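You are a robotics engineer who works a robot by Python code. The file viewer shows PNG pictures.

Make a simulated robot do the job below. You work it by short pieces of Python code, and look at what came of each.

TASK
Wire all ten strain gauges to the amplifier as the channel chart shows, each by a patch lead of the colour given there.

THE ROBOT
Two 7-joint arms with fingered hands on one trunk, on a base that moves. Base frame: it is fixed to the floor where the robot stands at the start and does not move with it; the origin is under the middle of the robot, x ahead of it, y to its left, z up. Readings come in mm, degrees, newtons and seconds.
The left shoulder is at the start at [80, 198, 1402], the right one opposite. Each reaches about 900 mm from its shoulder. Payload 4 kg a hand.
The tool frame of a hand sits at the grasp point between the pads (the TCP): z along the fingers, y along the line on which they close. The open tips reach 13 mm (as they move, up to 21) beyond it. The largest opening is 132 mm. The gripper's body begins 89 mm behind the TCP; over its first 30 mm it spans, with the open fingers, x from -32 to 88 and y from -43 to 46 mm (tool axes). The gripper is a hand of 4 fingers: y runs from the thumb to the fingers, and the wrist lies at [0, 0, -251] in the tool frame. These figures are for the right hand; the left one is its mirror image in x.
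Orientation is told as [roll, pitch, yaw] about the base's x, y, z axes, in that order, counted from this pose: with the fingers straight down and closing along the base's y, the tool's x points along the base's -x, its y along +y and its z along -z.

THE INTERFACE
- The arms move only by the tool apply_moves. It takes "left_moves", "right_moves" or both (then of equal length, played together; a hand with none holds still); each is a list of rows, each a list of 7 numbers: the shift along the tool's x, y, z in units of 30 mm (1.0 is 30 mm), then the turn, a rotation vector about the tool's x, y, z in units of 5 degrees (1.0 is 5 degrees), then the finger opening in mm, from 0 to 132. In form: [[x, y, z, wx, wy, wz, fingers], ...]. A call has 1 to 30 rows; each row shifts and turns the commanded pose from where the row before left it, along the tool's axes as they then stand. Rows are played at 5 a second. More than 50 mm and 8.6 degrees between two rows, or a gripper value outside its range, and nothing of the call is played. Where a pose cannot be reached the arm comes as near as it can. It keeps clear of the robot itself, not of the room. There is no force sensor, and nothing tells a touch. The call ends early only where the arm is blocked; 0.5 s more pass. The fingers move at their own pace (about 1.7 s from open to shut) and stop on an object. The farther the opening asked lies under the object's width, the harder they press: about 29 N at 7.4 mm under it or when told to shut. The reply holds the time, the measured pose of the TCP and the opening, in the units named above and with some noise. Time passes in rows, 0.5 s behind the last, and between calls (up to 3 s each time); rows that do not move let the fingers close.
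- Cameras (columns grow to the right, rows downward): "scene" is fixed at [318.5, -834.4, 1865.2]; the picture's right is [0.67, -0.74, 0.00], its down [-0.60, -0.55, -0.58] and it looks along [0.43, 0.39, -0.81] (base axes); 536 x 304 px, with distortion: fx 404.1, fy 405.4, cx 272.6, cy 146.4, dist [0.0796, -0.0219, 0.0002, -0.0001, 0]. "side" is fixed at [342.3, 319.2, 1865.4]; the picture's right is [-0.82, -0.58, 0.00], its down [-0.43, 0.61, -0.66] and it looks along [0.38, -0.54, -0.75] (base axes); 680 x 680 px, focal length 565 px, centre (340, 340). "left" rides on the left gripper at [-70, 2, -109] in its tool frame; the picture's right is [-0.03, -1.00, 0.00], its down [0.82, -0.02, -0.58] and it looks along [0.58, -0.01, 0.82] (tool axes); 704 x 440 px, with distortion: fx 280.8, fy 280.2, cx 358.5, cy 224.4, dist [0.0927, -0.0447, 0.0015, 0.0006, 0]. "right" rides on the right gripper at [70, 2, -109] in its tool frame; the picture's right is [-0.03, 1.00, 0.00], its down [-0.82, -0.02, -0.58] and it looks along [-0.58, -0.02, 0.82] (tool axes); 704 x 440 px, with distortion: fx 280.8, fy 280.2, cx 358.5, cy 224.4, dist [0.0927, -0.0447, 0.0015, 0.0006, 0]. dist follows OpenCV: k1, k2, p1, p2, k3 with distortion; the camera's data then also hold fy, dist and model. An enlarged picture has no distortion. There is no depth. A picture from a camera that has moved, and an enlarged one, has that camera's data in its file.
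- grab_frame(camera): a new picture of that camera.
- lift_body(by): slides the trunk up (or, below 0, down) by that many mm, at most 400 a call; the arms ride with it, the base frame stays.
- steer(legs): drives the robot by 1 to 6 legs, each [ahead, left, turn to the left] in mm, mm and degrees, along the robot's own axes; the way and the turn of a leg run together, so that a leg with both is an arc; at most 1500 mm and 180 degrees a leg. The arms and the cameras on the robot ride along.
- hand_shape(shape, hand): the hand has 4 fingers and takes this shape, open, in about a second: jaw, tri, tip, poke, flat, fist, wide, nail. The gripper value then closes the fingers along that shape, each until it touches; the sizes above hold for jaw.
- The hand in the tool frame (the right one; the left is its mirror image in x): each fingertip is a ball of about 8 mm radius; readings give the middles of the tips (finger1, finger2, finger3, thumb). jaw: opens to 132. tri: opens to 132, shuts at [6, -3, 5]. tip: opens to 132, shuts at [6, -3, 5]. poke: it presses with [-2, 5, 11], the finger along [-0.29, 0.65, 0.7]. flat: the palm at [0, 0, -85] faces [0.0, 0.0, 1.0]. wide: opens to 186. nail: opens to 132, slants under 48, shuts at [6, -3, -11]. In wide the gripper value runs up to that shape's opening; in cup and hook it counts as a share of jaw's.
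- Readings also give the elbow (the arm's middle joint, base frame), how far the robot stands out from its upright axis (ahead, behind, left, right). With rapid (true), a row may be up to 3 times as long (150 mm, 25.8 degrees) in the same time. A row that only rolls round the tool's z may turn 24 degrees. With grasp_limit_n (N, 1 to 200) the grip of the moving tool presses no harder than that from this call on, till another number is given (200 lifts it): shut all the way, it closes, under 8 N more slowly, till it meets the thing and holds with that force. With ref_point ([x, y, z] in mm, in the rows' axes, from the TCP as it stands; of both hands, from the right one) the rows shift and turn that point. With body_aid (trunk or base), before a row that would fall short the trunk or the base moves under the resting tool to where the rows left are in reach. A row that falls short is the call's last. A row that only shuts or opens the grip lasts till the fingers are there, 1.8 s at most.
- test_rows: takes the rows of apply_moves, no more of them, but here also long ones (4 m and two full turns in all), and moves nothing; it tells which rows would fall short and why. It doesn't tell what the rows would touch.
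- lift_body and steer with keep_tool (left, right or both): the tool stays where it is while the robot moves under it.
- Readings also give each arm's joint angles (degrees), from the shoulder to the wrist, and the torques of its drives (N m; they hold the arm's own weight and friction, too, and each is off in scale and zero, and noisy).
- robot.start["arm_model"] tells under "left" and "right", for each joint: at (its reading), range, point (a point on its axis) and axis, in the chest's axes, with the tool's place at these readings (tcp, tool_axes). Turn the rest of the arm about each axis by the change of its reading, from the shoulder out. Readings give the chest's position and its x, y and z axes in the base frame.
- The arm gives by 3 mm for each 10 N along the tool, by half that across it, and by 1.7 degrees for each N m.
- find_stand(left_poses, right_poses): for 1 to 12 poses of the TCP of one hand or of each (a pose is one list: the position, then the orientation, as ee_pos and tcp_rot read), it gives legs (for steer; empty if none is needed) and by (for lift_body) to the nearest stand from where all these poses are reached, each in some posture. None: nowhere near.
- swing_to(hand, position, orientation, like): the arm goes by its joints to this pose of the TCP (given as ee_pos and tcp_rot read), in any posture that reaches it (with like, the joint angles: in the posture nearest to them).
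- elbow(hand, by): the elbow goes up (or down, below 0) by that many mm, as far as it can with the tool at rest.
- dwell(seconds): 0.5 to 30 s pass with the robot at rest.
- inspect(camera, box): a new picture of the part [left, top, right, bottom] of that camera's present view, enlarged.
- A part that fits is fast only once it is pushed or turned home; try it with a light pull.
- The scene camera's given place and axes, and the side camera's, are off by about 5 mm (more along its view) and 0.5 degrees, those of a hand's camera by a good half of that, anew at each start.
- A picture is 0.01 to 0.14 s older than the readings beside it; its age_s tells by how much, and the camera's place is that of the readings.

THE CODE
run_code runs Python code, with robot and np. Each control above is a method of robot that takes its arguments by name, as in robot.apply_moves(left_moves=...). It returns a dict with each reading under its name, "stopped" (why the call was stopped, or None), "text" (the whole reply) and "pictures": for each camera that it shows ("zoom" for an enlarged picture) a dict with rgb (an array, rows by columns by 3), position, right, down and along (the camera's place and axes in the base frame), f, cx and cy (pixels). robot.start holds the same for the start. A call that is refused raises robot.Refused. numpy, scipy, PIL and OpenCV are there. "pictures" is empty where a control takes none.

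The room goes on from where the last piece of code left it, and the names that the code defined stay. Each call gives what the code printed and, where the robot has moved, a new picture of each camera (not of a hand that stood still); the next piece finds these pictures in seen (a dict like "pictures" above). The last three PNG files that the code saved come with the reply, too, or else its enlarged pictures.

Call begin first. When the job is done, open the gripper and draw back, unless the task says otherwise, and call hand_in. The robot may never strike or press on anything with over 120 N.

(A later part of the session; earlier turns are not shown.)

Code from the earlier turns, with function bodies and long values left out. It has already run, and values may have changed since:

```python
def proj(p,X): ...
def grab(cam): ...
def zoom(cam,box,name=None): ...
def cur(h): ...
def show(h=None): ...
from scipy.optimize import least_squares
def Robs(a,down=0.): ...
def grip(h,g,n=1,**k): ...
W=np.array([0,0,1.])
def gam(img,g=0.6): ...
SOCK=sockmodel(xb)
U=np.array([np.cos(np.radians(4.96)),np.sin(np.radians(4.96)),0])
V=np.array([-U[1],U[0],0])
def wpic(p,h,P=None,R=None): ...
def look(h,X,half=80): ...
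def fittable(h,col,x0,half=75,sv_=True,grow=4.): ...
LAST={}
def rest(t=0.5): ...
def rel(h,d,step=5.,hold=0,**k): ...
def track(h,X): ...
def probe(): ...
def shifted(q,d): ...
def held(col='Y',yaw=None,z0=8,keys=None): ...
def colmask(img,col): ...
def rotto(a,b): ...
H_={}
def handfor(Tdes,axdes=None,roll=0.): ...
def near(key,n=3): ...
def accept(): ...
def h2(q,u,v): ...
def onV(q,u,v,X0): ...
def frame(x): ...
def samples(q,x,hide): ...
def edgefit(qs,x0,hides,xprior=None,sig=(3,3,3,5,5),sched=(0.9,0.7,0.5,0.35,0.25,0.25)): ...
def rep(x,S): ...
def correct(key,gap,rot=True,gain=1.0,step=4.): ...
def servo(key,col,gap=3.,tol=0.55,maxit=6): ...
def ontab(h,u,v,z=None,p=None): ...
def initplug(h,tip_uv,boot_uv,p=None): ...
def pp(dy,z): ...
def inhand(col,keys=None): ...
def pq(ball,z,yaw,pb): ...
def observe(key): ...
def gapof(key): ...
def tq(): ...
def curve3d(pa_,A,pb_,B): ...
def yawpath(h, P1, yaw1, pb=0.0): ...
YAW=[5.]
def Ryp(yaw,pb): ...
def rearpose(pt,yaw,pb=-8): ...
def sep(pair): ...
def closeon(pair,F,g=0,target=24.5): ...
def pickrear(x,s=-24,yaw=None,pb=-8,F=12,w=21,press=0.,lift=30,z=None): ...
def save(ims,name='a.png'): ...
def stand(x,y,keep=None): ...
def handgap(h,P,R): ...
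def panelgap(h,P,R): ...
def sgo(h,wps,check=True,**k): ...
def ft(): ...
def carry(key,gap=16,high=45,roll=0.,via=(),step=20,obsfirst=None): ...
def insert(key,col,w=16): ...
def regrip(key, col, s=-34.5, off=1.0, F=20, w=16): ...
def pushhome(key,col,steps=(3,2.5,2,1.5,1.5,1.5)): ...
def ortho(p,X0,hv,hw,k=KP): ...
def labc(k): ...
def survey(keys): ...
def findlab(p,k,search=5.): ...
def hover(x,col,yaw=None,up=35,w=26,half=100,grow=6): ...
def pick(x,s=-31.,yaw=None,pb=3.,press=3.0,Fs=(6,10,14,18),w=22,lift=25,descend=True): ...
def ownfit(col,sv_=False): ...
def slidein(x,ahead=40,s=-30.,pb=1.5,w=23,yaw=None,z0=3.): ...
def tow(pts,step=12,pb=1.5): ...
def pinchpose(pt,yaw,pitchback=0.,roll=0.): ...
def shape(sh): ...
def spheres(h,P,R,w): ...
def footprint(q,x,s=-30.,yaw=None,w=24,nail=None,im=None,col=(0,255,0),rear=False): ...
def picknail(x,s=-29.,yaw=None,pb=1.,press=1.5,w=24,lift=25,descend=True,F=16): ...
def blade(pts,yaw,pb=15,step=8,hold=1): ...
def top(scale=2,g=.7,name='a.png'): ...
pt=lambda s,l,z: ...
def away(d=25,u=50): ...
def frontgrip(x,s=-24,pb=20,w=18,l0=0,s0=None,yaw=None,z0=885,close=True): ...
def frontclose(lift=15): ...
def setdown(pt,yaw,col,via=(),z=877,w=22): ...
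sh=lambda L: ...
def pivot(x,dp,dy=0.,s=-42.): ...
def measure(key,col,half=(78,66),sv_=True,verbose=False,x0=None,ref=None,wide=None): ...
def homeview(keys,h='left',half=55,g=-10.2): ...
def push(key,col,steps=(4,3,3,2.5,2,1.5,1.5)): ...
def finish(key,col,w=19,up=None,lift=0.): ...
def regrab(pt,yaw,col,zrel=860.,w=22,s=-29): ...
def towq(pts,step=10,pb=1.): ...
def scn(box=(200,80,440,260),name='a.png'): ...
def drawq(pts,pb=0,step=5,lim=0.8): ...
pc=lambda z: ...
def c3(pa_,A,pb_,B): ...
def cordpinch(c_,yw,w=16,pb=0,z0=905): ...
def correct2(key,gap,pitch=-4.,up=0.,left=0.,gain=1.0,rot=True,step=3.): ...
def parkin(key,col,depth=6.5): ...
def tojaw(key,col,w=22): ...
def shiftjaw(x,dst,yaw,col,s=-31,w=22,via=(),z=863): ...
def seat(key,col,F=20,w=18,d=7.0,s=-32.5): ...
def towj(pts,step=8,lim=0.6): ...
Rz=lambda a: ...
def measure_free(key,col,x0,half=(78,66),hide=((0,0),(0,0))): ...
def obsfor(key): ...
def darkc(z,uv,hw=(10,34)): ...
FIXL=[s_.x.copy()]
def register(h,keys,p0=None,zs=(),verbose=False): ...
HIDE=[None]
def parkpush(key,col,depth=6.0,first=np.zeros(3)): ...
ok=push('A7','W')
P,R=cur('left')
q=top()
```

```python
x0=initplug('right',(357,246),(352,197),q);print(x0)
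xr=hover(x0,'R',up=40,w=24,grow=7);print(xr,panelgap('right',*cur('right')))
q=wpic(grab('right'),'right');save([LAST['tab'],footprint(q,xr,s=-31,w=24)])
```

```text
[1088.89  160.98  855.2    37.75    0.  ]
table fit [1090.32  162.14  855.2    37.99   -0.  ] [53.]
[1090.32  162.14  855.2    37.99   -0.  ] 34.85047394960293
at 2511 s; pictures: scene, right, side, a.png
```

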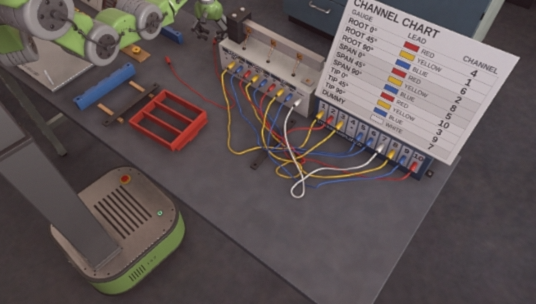

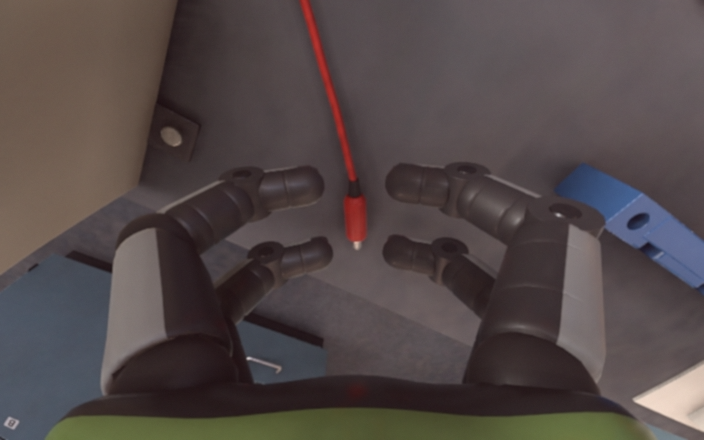

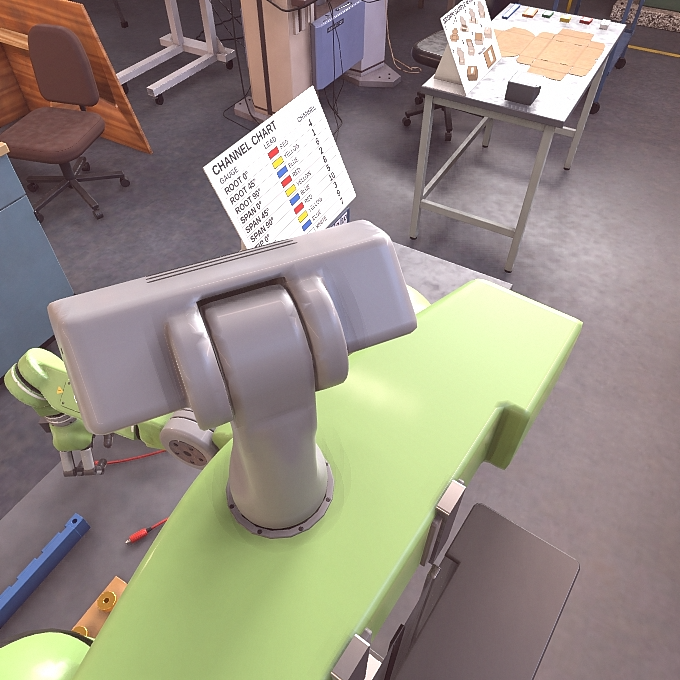

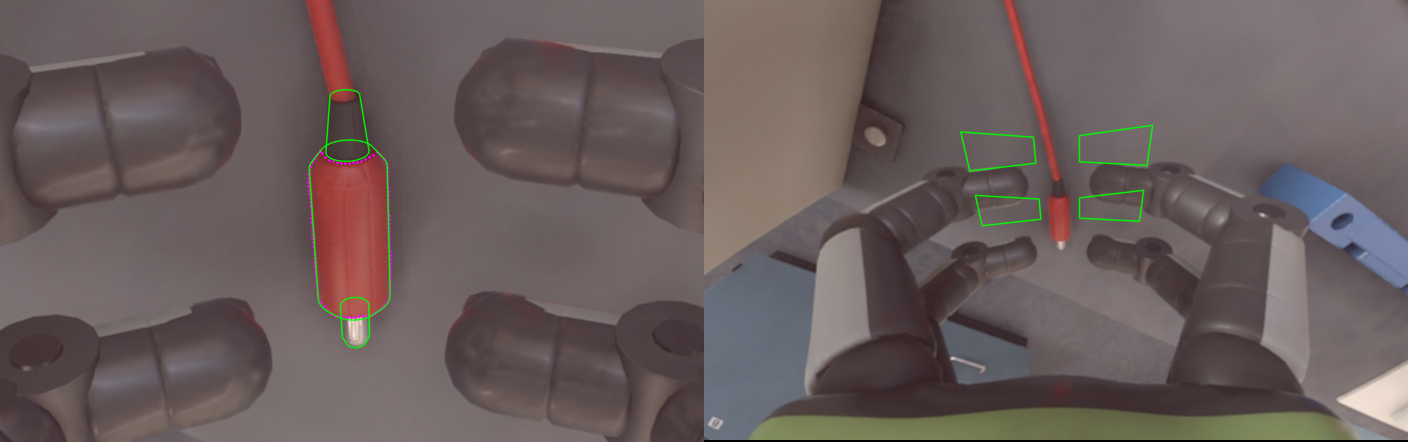

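```python
print(picknail(xr,s=-31,w=24,yaw=xr[3]+2))
```

```text
down front sep 39.5 z -11.1 rear sep 39.4 z -11.1 tcp z 847.1 j3 10.64 j4 4.75
5N front sep 25.8 z -10.9 rear sep 15.2 z -9.4 tcp z 847.6 j3 10.3 j4 4.69
9N front sep 23.6 z -11.4 rear sep 15.0 z -11.2 tcp z 847.3 j3 10.8 j4 5.02
up front sep 23.6 z -11.4 rear sep 15.0 z -11.2 tcp z 870.5 j3 11.29 j4 5.04
firm front sep 22.3 z -12.0 rear sep 12.1 z -10.9 tcp z 870.3 j3 11.42 j4 5.57
True
at 2522 s; pictures: scene, right, side, a.png
```

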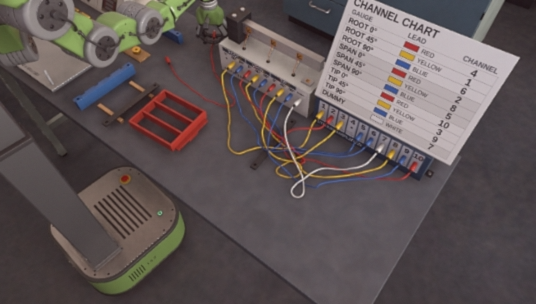

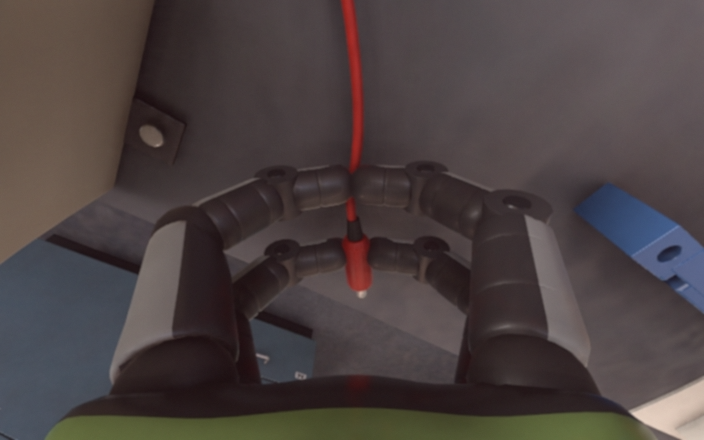

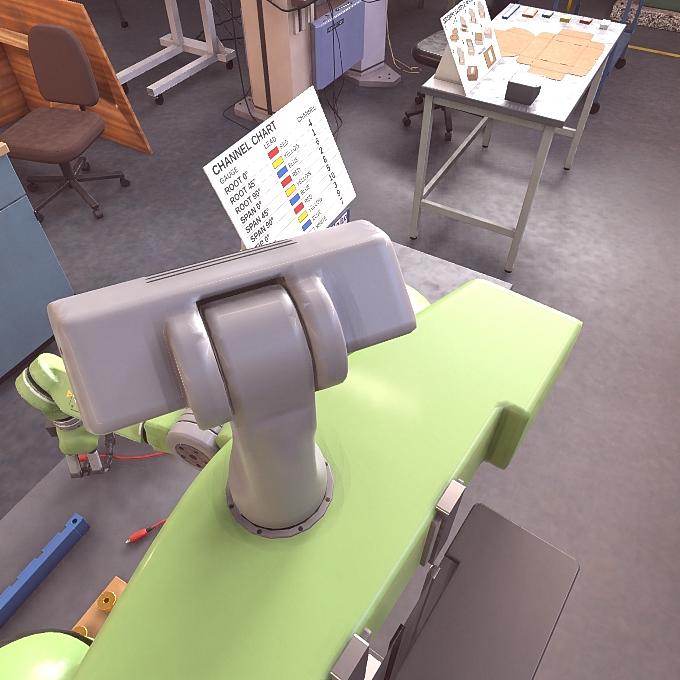

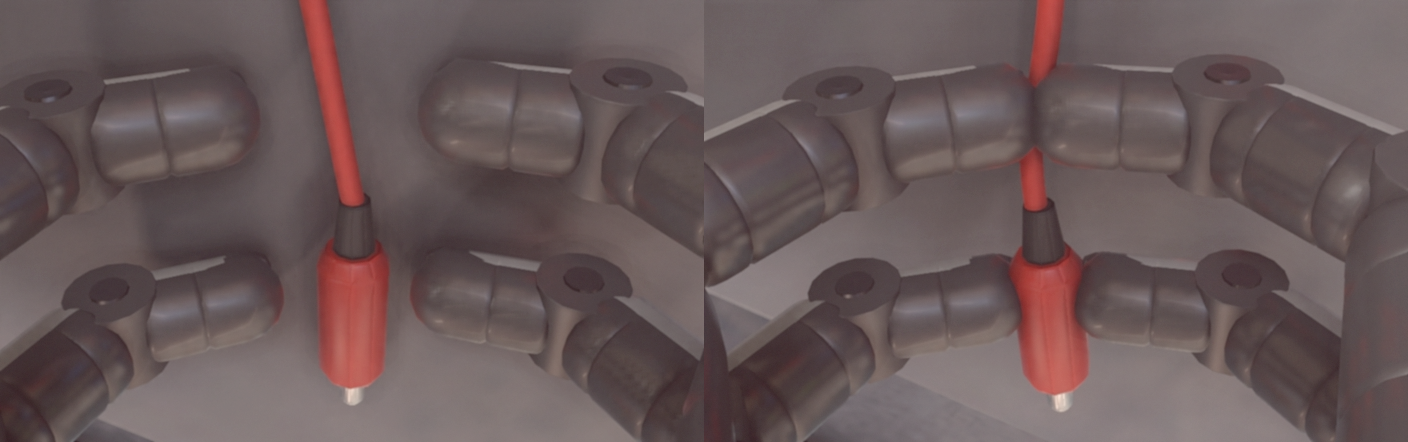

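```python
towq([(1050,145,930,40),(1000,150,985,45),(930,110,990,45),(890,40,975,25),(890,-15,960,5)],pb=0)
stand(432,-20,keep='right');print(ft())
z=zoom('scene',[120,10,340,190]);save([gam(z['rgb'],.7),gam(grab('right')['rgb'],.7)])
```

```text
(1050, 145, 930, 40) sep 22.3/12.1 [0.22, 22.43, 11.58, 5.16, -0.11, 0.11, -0.08]
(1000, 150, 985, 45) sep 22.3/12.1 [0.04, 19.6, 11.7, 5.27, -0.08, 0.07, -0.03]
(930, 110, 990, 45) sep 22.3/12.1 [0.15, 12.54, 11.47, 5.37, -0.11, 0.09, -0.05]
(890, 40, 975, 25) sep 22.3/12.1 [0.9, 9.76, 10.81, 4.88, -0.03, -0.13, -0.14]
(890, -15, 960, 5) sep 22.3/12.1 [-0.42, 9.87, 10.77, 4.93, 0.01, -0.15, 0.01]
base [430.8, -27.3, -0.3]
front sep 22.3 z -12.0 rear sep 12.1 z -10.9 tcp z 947.5 j3 11.09 j4 5.42
at 2544 s; pictures: scene, right, left, side, a.png
```

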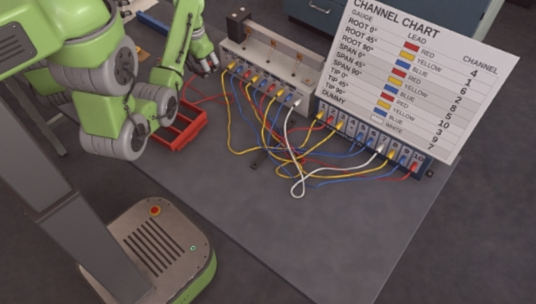

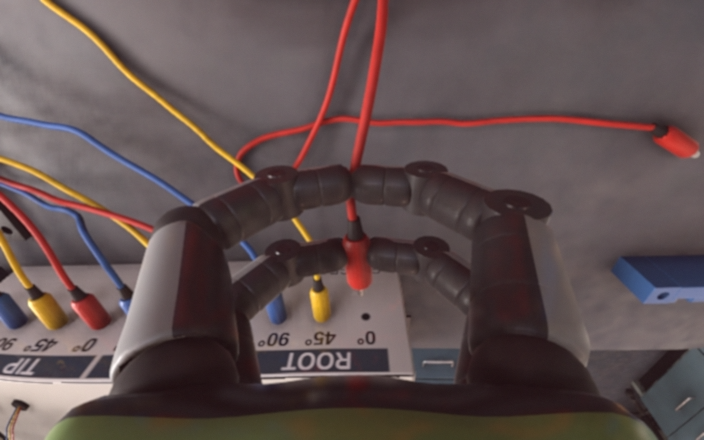

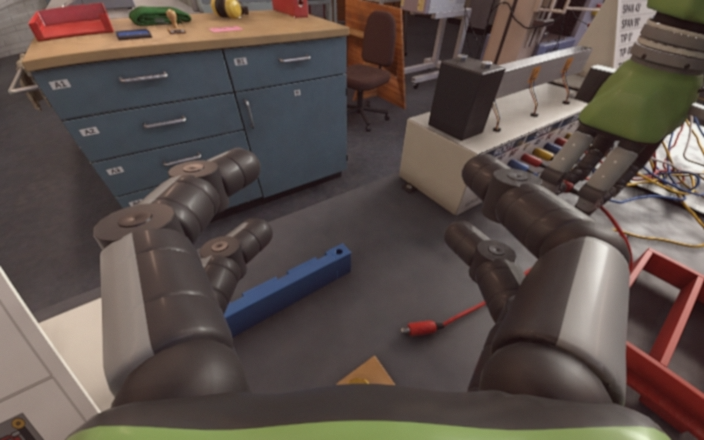

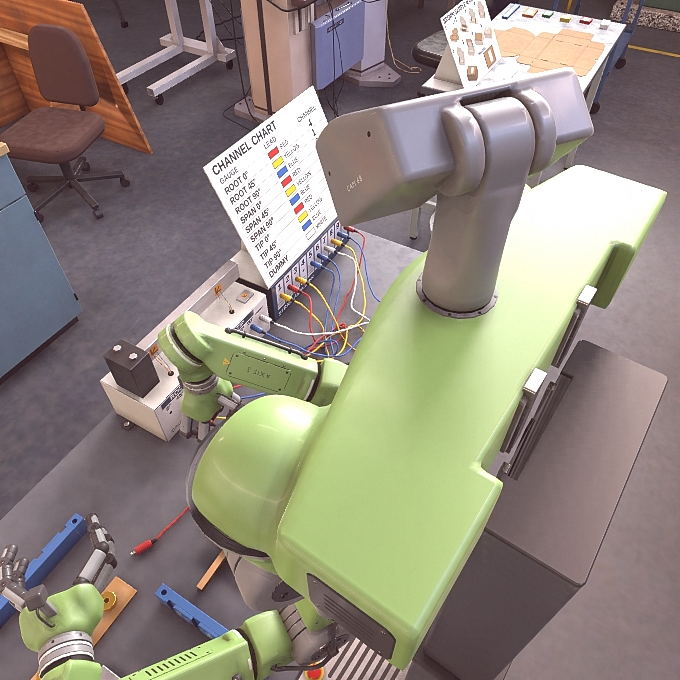

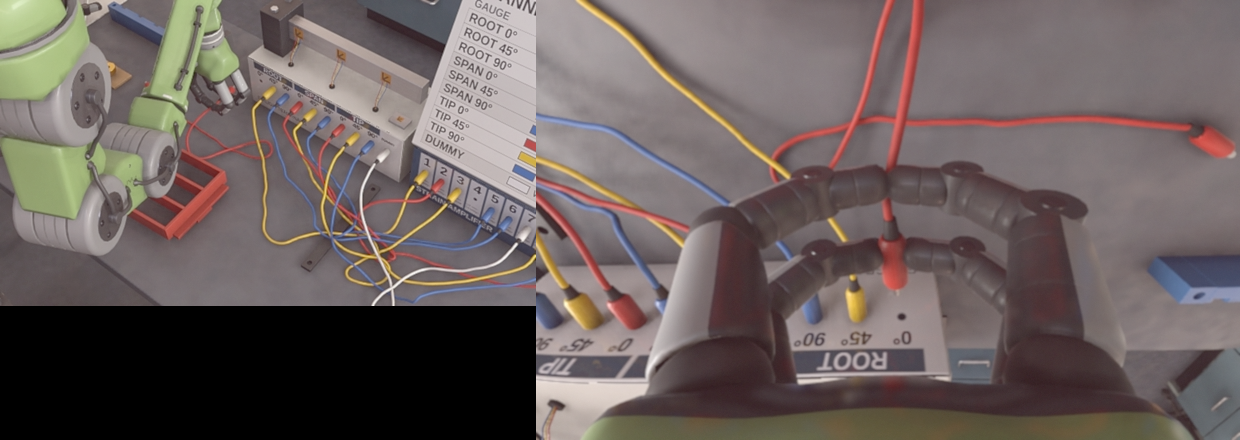

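```python
S=SOCK['G1']
def g1reg(d0=np.array([1.71,2.86,2.45])):
    S=SOCK['G1'];p0,zl=look('left',S-15*U,45);uv=proj(zl,S-d0)[0]
    uv=darkc(zl,uv,hw=(16,44));uv=darkc(zl,uv,hw=(9,34))
    s_=least_squares(lambda d:np.r_[proj(zl,S-d)[0]-uv,(d@V-2.7)*3],np.zeros(3));FIXL[0]=s_.x.copy();print('left reg',s_.x)
sgo('right',[handfor(S-55*U+35*W,roll=-22),handfor(S-40*U+8*W,roll=-22)],step=10,hold=0);YAW[0]=5
P_,R_=obsfor('G1');sgo('left',[(P_-40*U+50*V+50*W,R_),(P_,R_)],g=90,step=15,hold=1)
sgo('right',[handfor(S-18*U,roll=-22)],step=8,hold=2);print(ft(),handgap('right',*cur('right')))
g1reg();HIDE[0]=(-47,-23)
x=measure('G1','R',verbose=True)
```

```text
front sep 22.3 z -12.0 rear sep 12.1 z -10.9 tcp z 911.1 j3 11.59 j4 5.44 55.789057492447725
left reg [0.82 2.78 2.68]
right reg [0.66 0.34 1.08] ['G1', 'g1', 'g2', 'G1z'] 1.3
G1 gap 17.68 left -0.52 up -0.85 yaw 0.97 pitch -2.00 [[54, 9, 20], [38, 23, 16]] tip/tool [-48.5   1.   -7.1] socks G1 4 /  0
at 2553 s; pictures: scene, right, left, side, a.png
```

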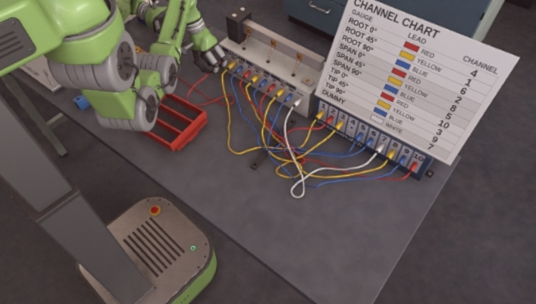

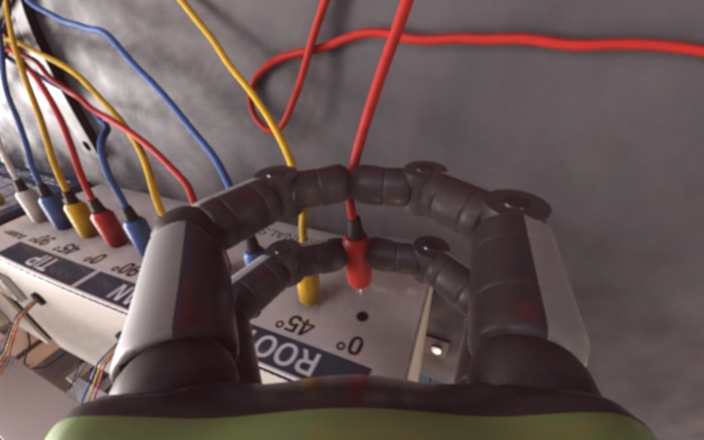

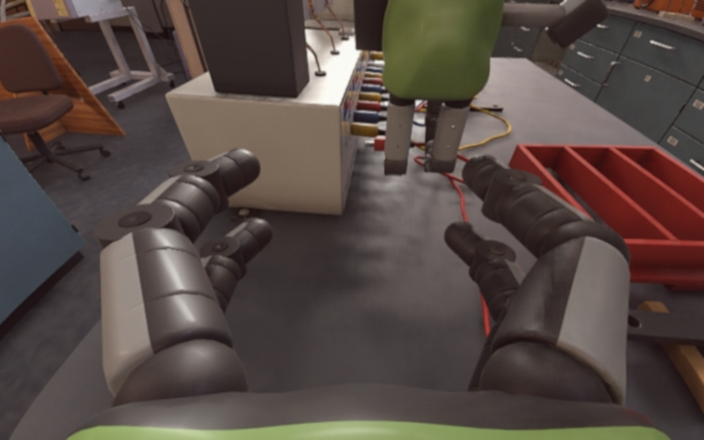

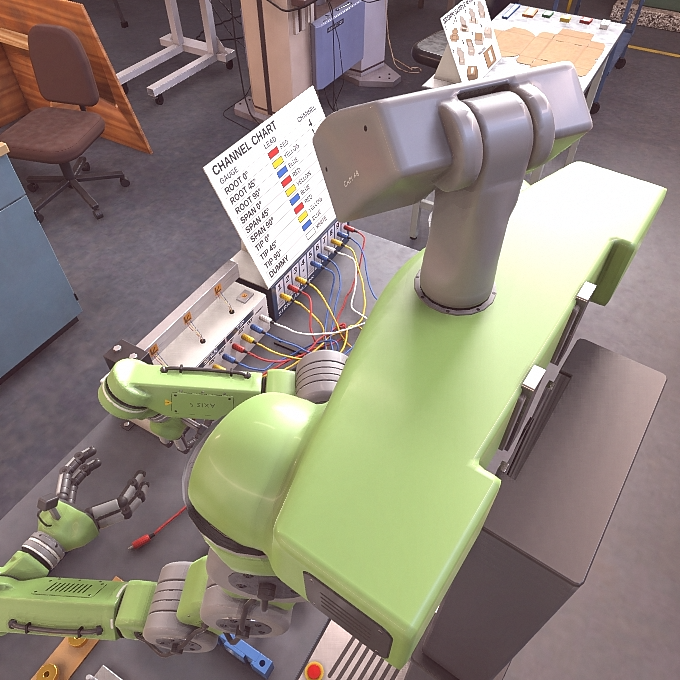

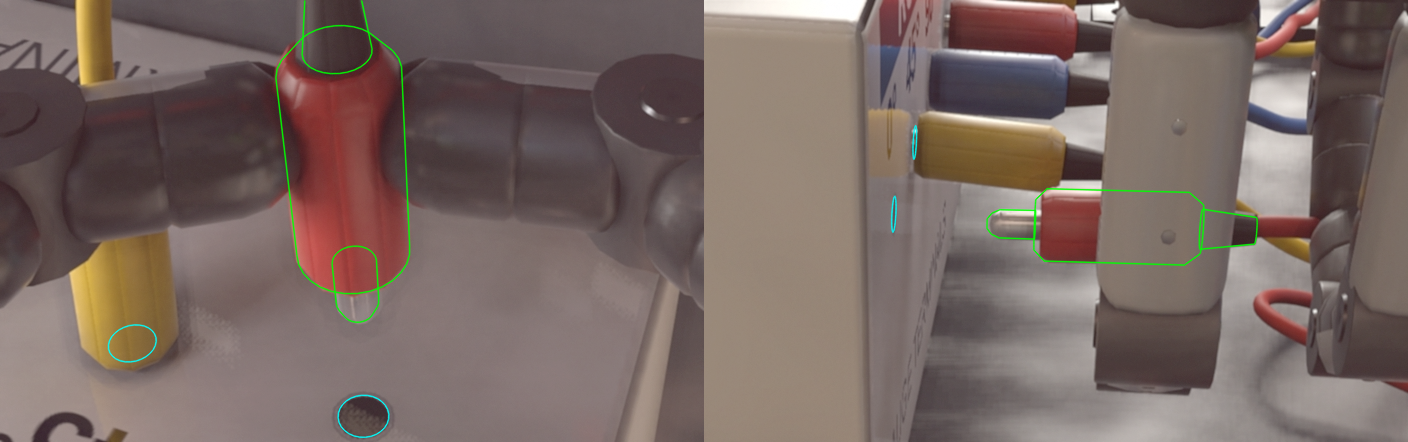

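```python
accept();correct('G1',9);x=measure('G1','R');accept()
correct('G1',3,rot=False,gain=.85);x=measure('G1','R');accept()
e=x[:3]-S
if np.hypot(e@V,e@W)>0.5: correct('G1',3,rot=False,gain=.75);x=measure('G1','R');accept()
```

```text
G1 gap 9.56 left 0.95 up 0.13 yaw 0.71 pitch 0.25 [[55, 12, 30], [29, 19, 22]] tip/tool [-48.4   1.   -7.3] socks G1 4 /  0
G1 gap 2.14 left 0.40 up 0.16 yaw 2.42 pitch 1.07 [[50, 14, 20], [39, 20, 32]] tip/tool [-47.9   1.6  -7.9] socks  2 /  0
at 2556 s; pictures: scene, right, side, a.png
```

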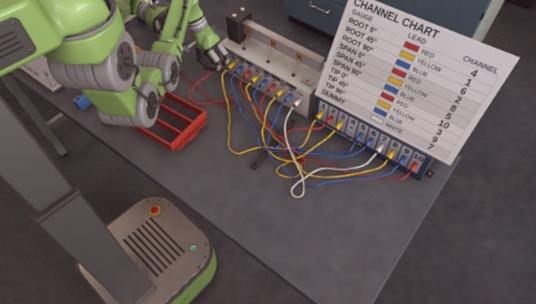

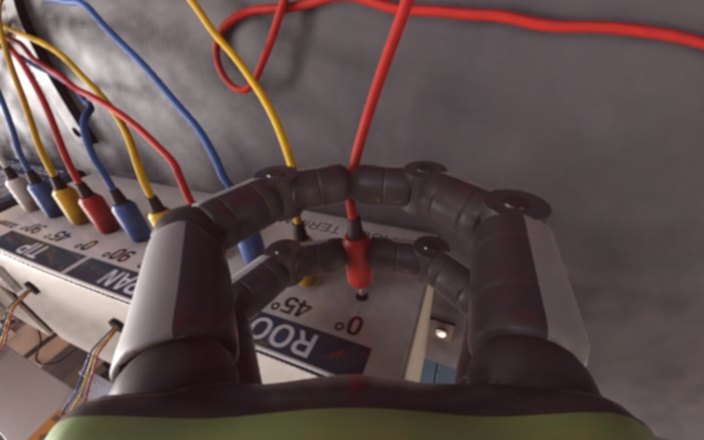

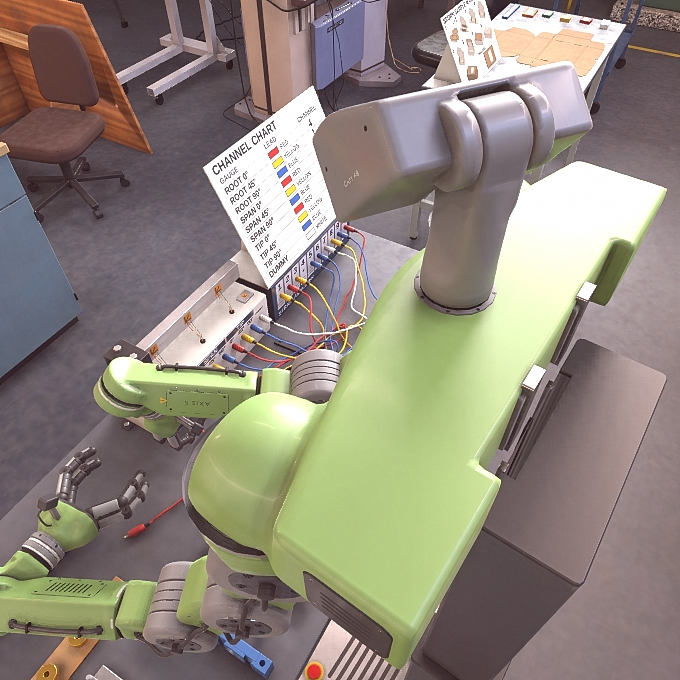

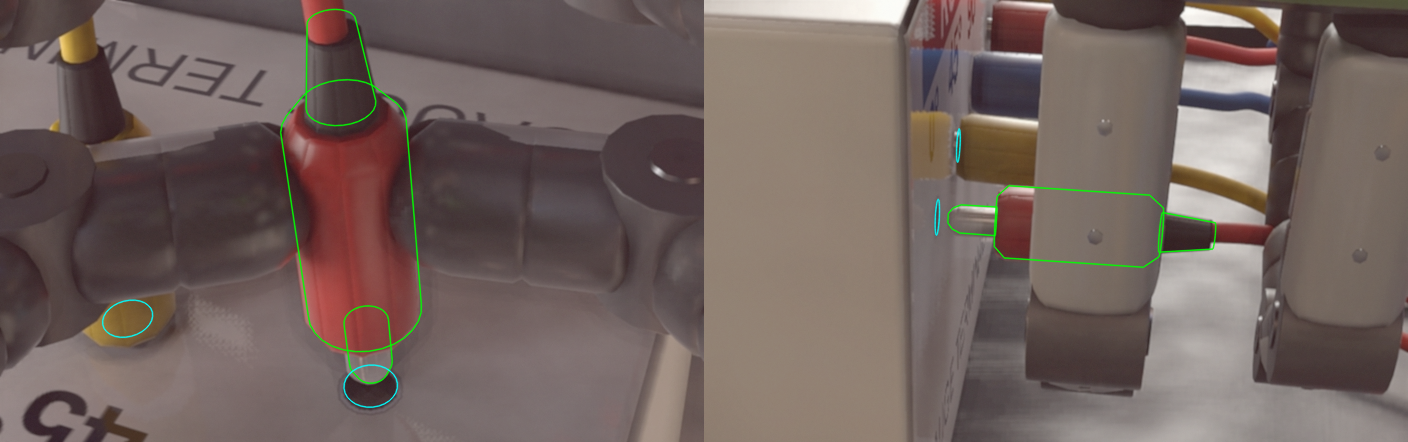

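```python
ok=parkpush('G1','R');print(ok)
if ok: x=tojaw('G1','R')
```

```text
G1 gap -1.49 left 0.19 up 0.28 yaw 3.12 pitch 0.97 [[36, 2, 29], [32, 15, 32]] tip/tool [-47.7   2.1  -7.3] socks  1 /  0
    cmd 4.0 j6 -1.08 j5 -0.95 sep 22.3
G1 gap -2.95 left 0.46 up 1.35 yaw 2.77 pitch 1.26 [[55, 0, 32], [26, 4, 30]] tip/tool [-46.4   1.7  -9.4] socks  2 /  0
    cmd 7.0 j6 -1.76 j5 -1.31 sep 22.3
G1 gap -4.37 left 0.48 up 1.39 yaw 2.47 pitch 0.58 [[55, 0, 32], [24, 3, 27]] tip/tool [-46.3   1.7  -8.8] socks  1 /  0
    cmd 9.5 j6 -2.59 j5 -1.80 sep 22.3
G1 gap -7.29 left 0.14 up 0.96 yaw 1.41 pitch -0.03 [[57, 0, 34], [21, 0, 28]] tip/tool [-47.4   1.4  -7.9] socks  1 /  0
    cmd 11.0 j6 -2.11 j5 -1.63 sep 22.3
True
G1 gap -7.95 left -0.05 up 0.87 yaw 2.12 pitch 0.12 | gap -7.61 left -0.39 up 1.06 yaw 1.35 pitch 0.24 [[95, 0, 27], [72, 0, 24]]
at 2572 s; pictures: scene, right, side, a.png
```

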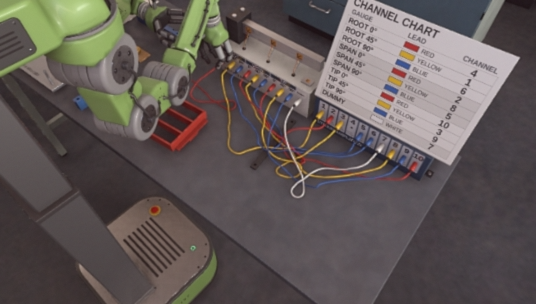

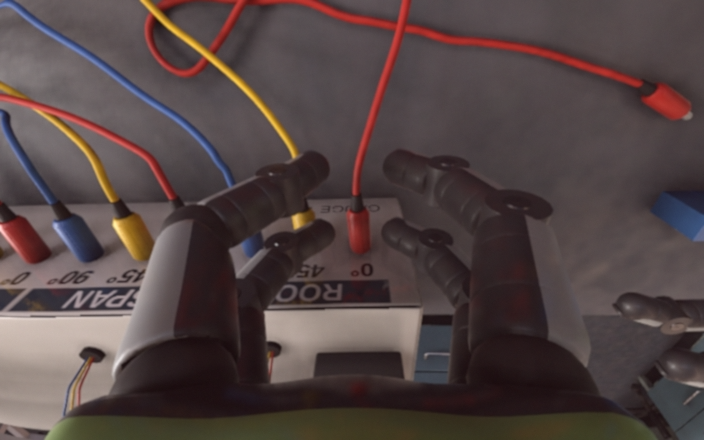

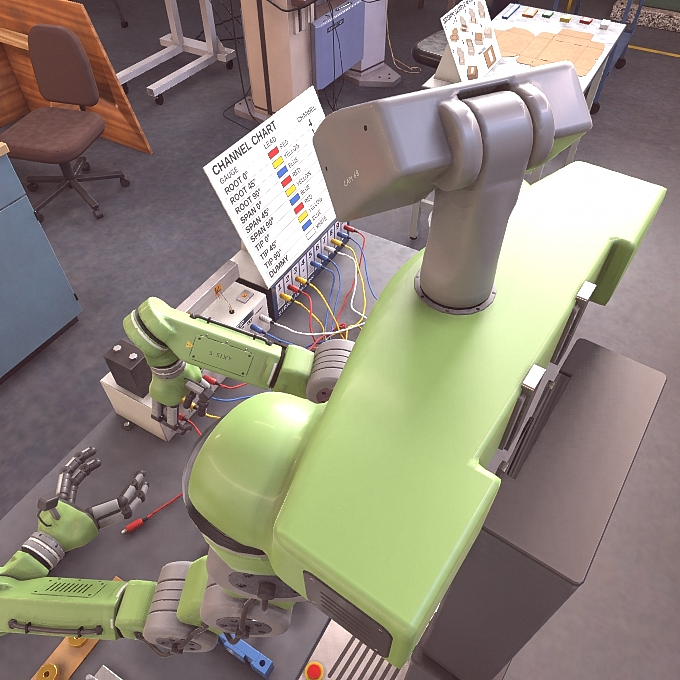

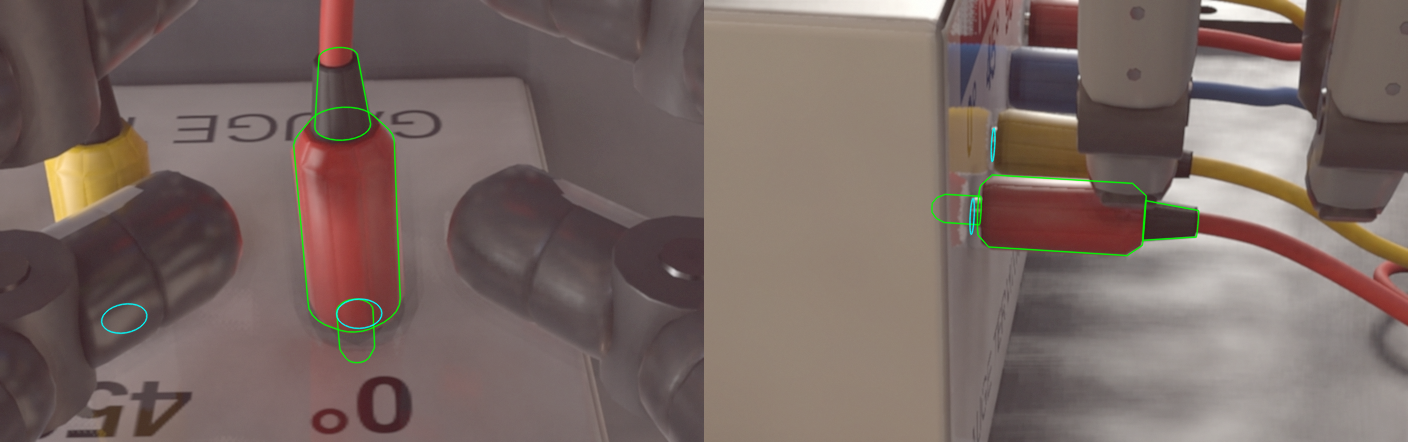

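```python
HIDE[0]=(-41,-21)
grip('right',19,2);regrip('G1','R',s=-32.5,F=20)
rel('right',-6*U,step=2,hold=1);print(tq(),ft());rel('right',-5*U,step=2,hold=1);print(tq(),ft());rel('right',-12*U,step=4,hold=2);x=measure('G1','R');accept();print(H_,ft())
```

```text
G1 gap -8.27 left -0.36 up -0.05 yaw 1.11 pitch -2.54 | gap -7.27 left 0.01 up 1.74 yaw 2.12 pitch 1.81 [[88, 0, 21], [24, 0, 27]]
  pinch in tool [-16.88  -1.55   4.47]
G1 gap -10.77 left -0.26 up -1.41 yaw 1.49 pitch 1.94 | gap -10.26 left -0.51 up -1.20 yaw 0.88 pitch 1.29 [[100, 0, 19], [20, 0, 21]]
  pinch in tool [-20.62   0.12   8.54]
   front sep 21.8 z 4.6 rear sep 11.4 z 6.2 tcp z 923.4 j3 11.61 j4 5.46
G1 gap -8.05 left -0.57 up -0.57 yaw -1.30 pitch -4.05 [[54, 0, 29], [42, 0, 8]] tip/tool [-50.5   1.2   5.9] socks  3 /  0
[0.61, 20.35, 11.5, 5.41, -0.17, -0.16, -0.04] front sep 21.8 z 4.6 rear sep 11.4 z 6.2 tcp z 923.9 j3 11.5 j4 5.41
[0.0, 19.08, 11.17, 4.63, 0.1, 0.01, 0.04] front sep 21.8 z 4.6 rear sep 11.4 z 6.2 tcp z 924.4 j3 11.17 j4 4.63
G1 gap 16.09 left -0.84 up 4.73 yaw -0.57 pitch 1.45 [[65, 10, 30], [25, 22, 4]] tip/tool [-49.6   1.5   1.4] socks G1 6 /  0
{'tip': array([-49.63,   1.48,   1.43]), 'ax': array([-1.  , -0.01, -0.03])} front sep 21.8 z 4.6 rear sep 11.5 z 6.2 tcp z 924.7 j3 11.1 j4 4.9
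at 2584 s; pictures: scene, right, side, a.png
```

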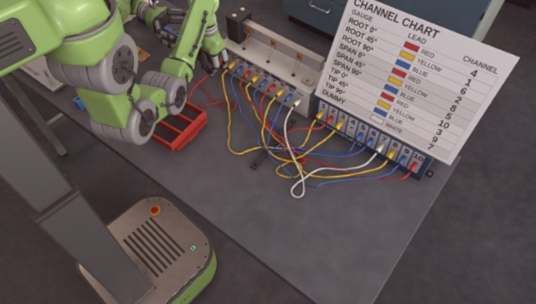

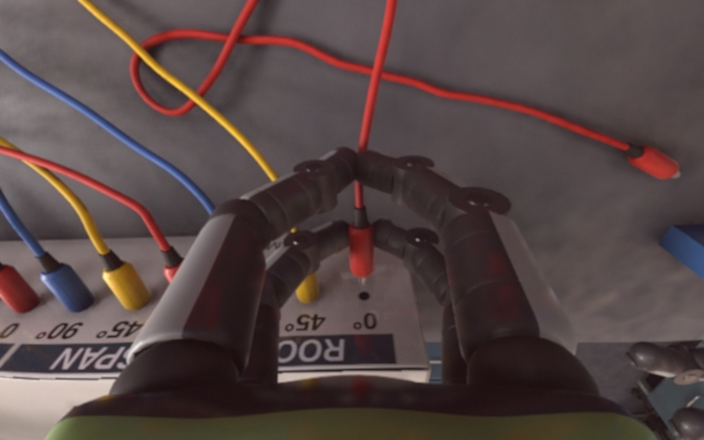

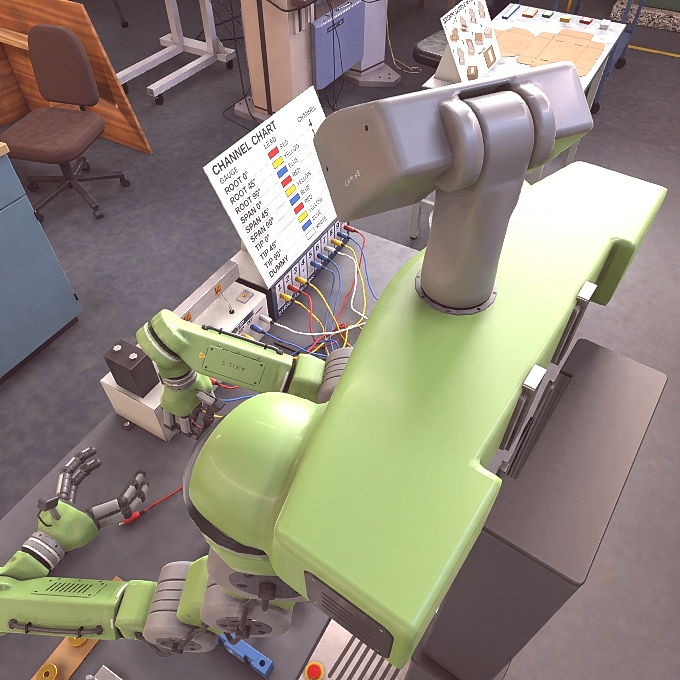

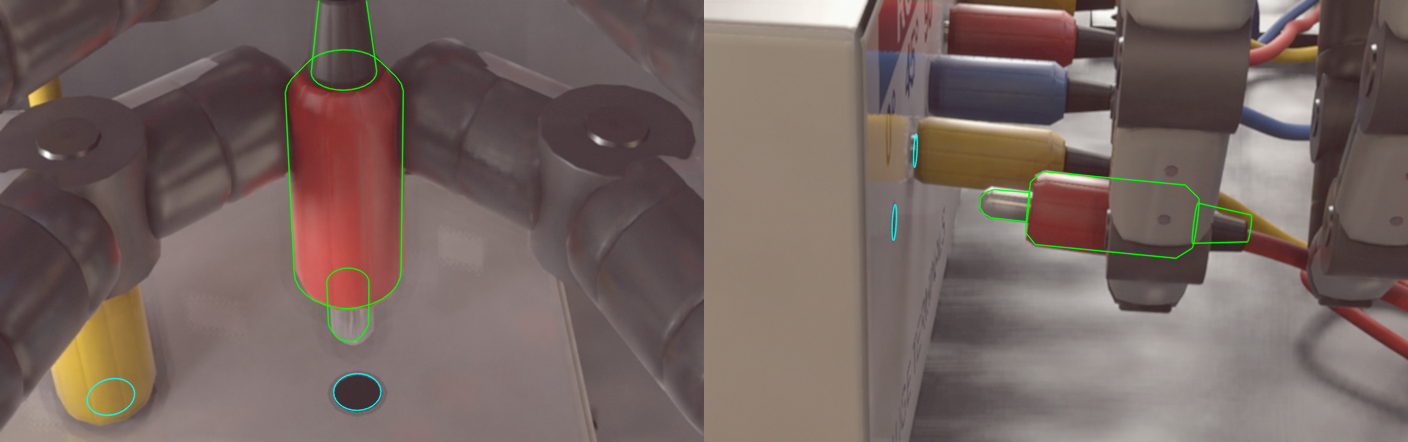

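```python
x=measure('G1','R',x0=LAST['x']+[0,0,0,0,3]);accept();print(H_)
rest(5);x=measure('G1','R');print(ft());rest(5);x=measure('G1','R');print(ft())
```

```text
G1 gap 16.07 left -0.49 up 5.49 yaw -0.06 pitch 4.65 [[56, 15, 27], [26, 18, 24]] tip/tool [-49.6   1.8   0.7] socks G1 6 /  0
{'tip': array([-49.64,   1.83,   0.67]), 'ax': array([-1.  ,  0.  , -0.09])}
G1 gap 15.98 left -0.45 up 5.30 yaw 0.08 pitch 4.68 [[50, 18, 29], [27, 19, 24]] tip/tool [-49.6   1.9   0.7] socks G1 6 /  0
front sep 21.8 z 4.6 rear sep 11.5 z 6.2 tcp z 924.6 j3 10.98 j4 5.15
G1 gap 16.32 left -0.90 up 1.60 yaw -0.47 pitch 0.19 [[39, 14, 27], [43, 20, 25]] tip/tool [-49.3   1.5   4.3] socks G1 6 /  0
front sep 21.8 z 4.6 rear sep 11.5 z 6.2 tcp z 924.6 j3 10.84 j4 4.86
at 2594 s; pictures: scene, side, a.png
```

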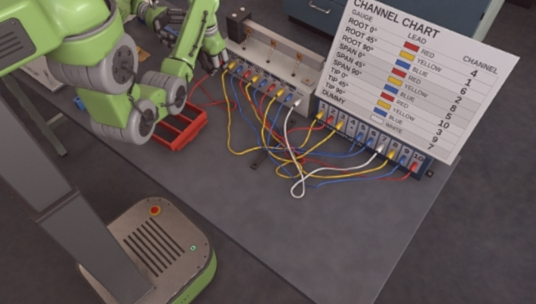

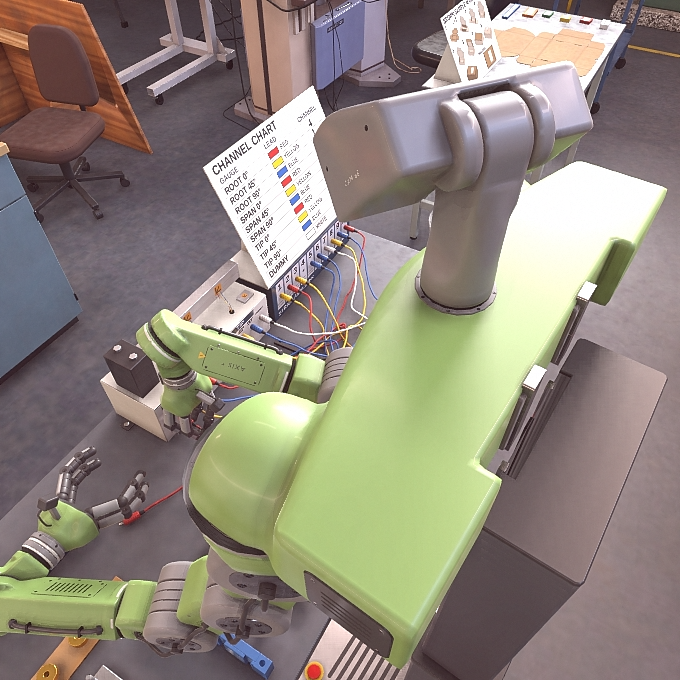

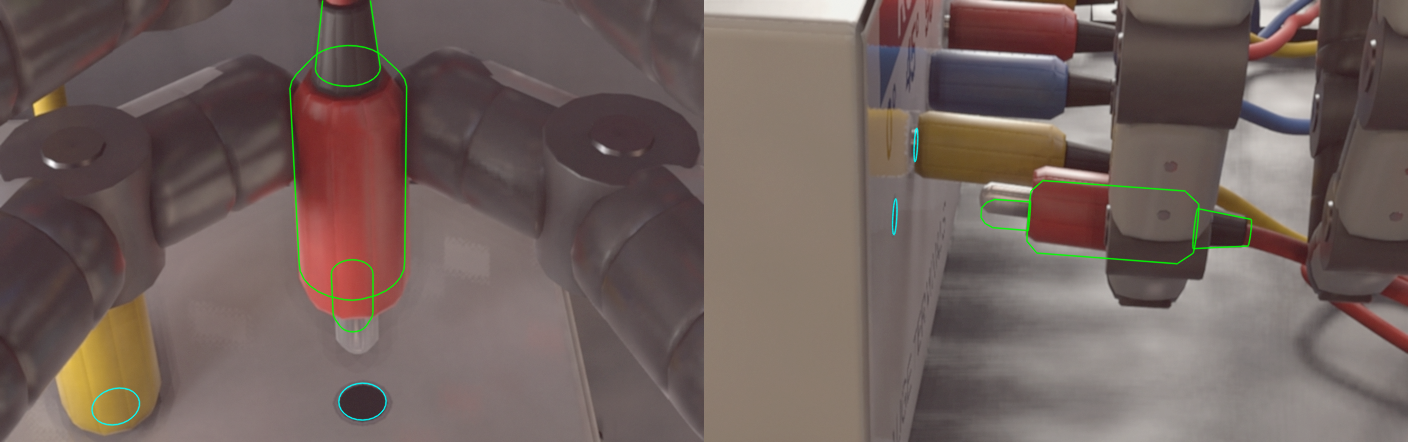

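```python
print(H_)
FIXL[0]=None;HIDE[0]=None
P,R=cur('left');R1=Robs(24,8)
sgo('left',[(np.array([890,230,1010.]),R1),(np.array([850,275,1055.]),Rz(20)@R1)],step=20,hold=0)
towj([(955,-10,970),(945,40,1005),(965,110,1008)],step=10);rest(1)
z=zoom('scene',[120,10,340,190]);save([gam(z['rgb'],.7),gam(grab('right')['rgb'],.7)])
```

```text
{'tip': array([-49.64,   1.83,   0.67]), 'ax': array([-1.  ,  0.  , -0.09])}
(955, -10, 970) sep 21.8/11.5 [0.13, 17.62, 10.93, 5.33, 0.24, 0.01, -0.02]
(945, 40, 1005) sep 21.8/11.5 [-0.17, 19.17, 11.48, 5.18, 0.03, 0.3, -0.03]
(965, 110, 1008) sep 21.8/11.5 [0.63, 22.42, 11.75, 5.29, 0.28, 0.1, -0.06]
at 2603 s; pictures: scene, right, left, side, a.png
```

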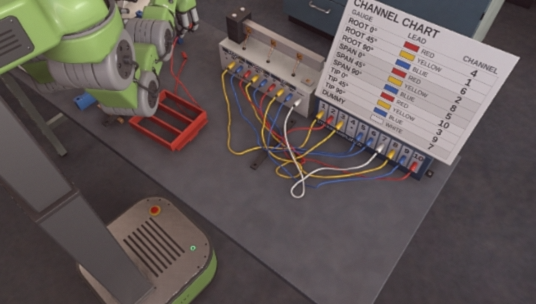

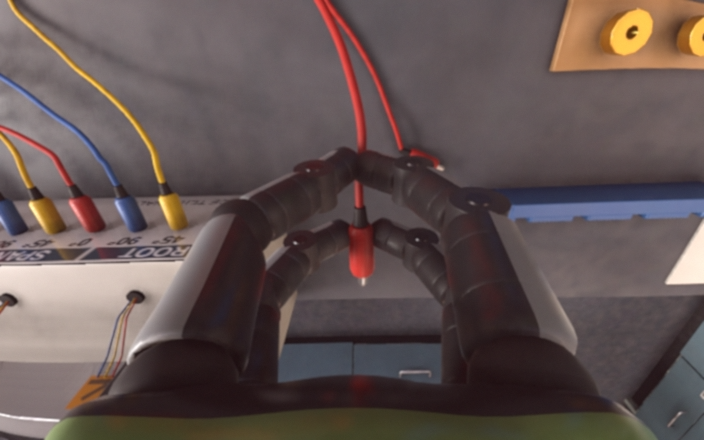

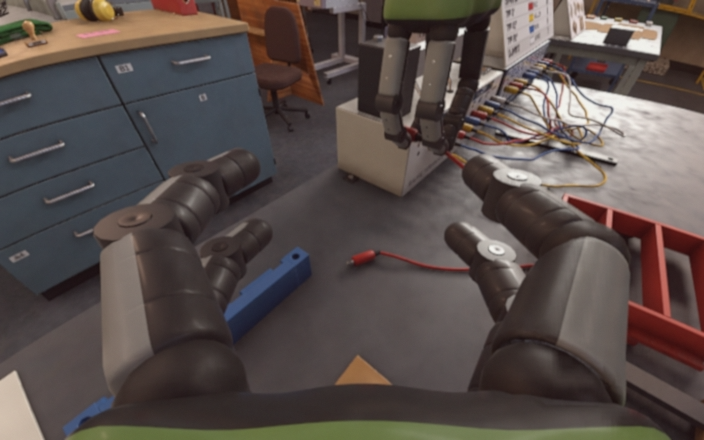

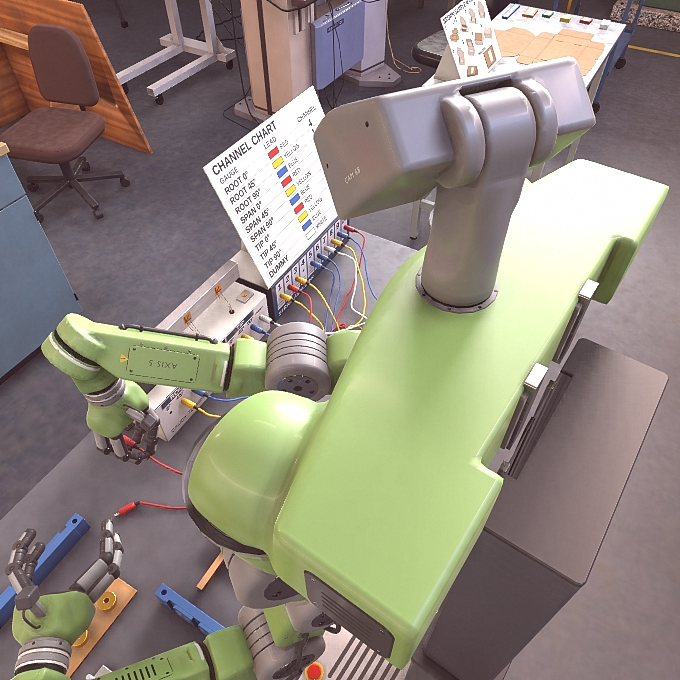

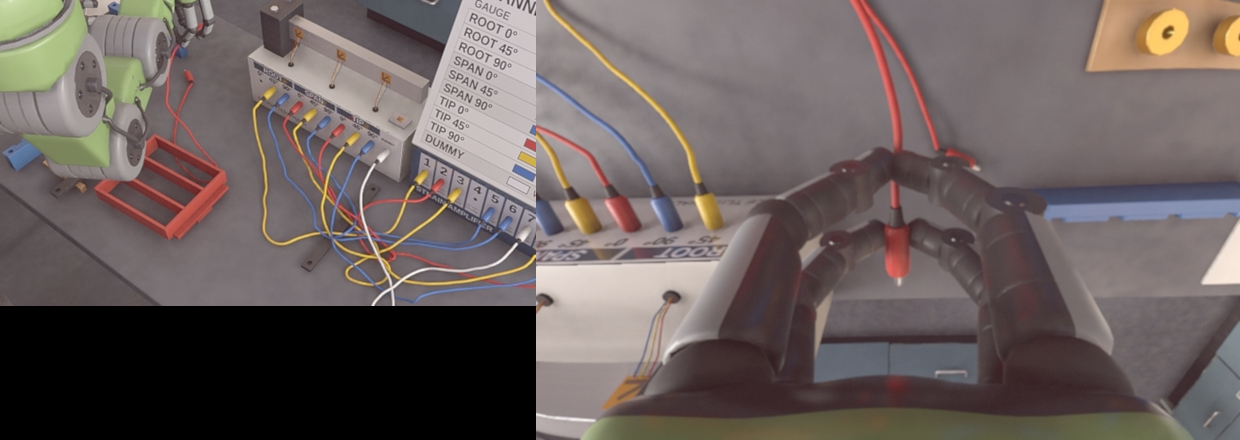

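```python
towj([(955,20,1008),(955,-80,1008),(955,-170,1008),(955,-250,1005)],step=10);rest(.6)
z=zoom('scene',[120,10,340,190]);save([gam(z['rgb'],.7),gam(grab('left')['rgb'],.7)])
```

```text
(955, 20, 1008) sep 21.8/11.5 [-0.45, 18.39, 11.42, 4.71, 0.03, 0.3, -0.06]
(955, -80, 1008) sep 21.8/11.5 [-0.14, 15.54, 11.56, 4.83, 0.01, 0.18, -0.05]
(955, -170, 1008) sep 21.8/11.5 [-0.48, 14.41, 11.33, 5.12, -0.07, -0.01, -0.04]
(955, -250, 1005) sep 21.8/11.5 [-0.03, 13.74, 11.63, 4.8, 0.02, 0.08, 0.04]
at 2614 s; pictures: scene, right, side, a.png
```

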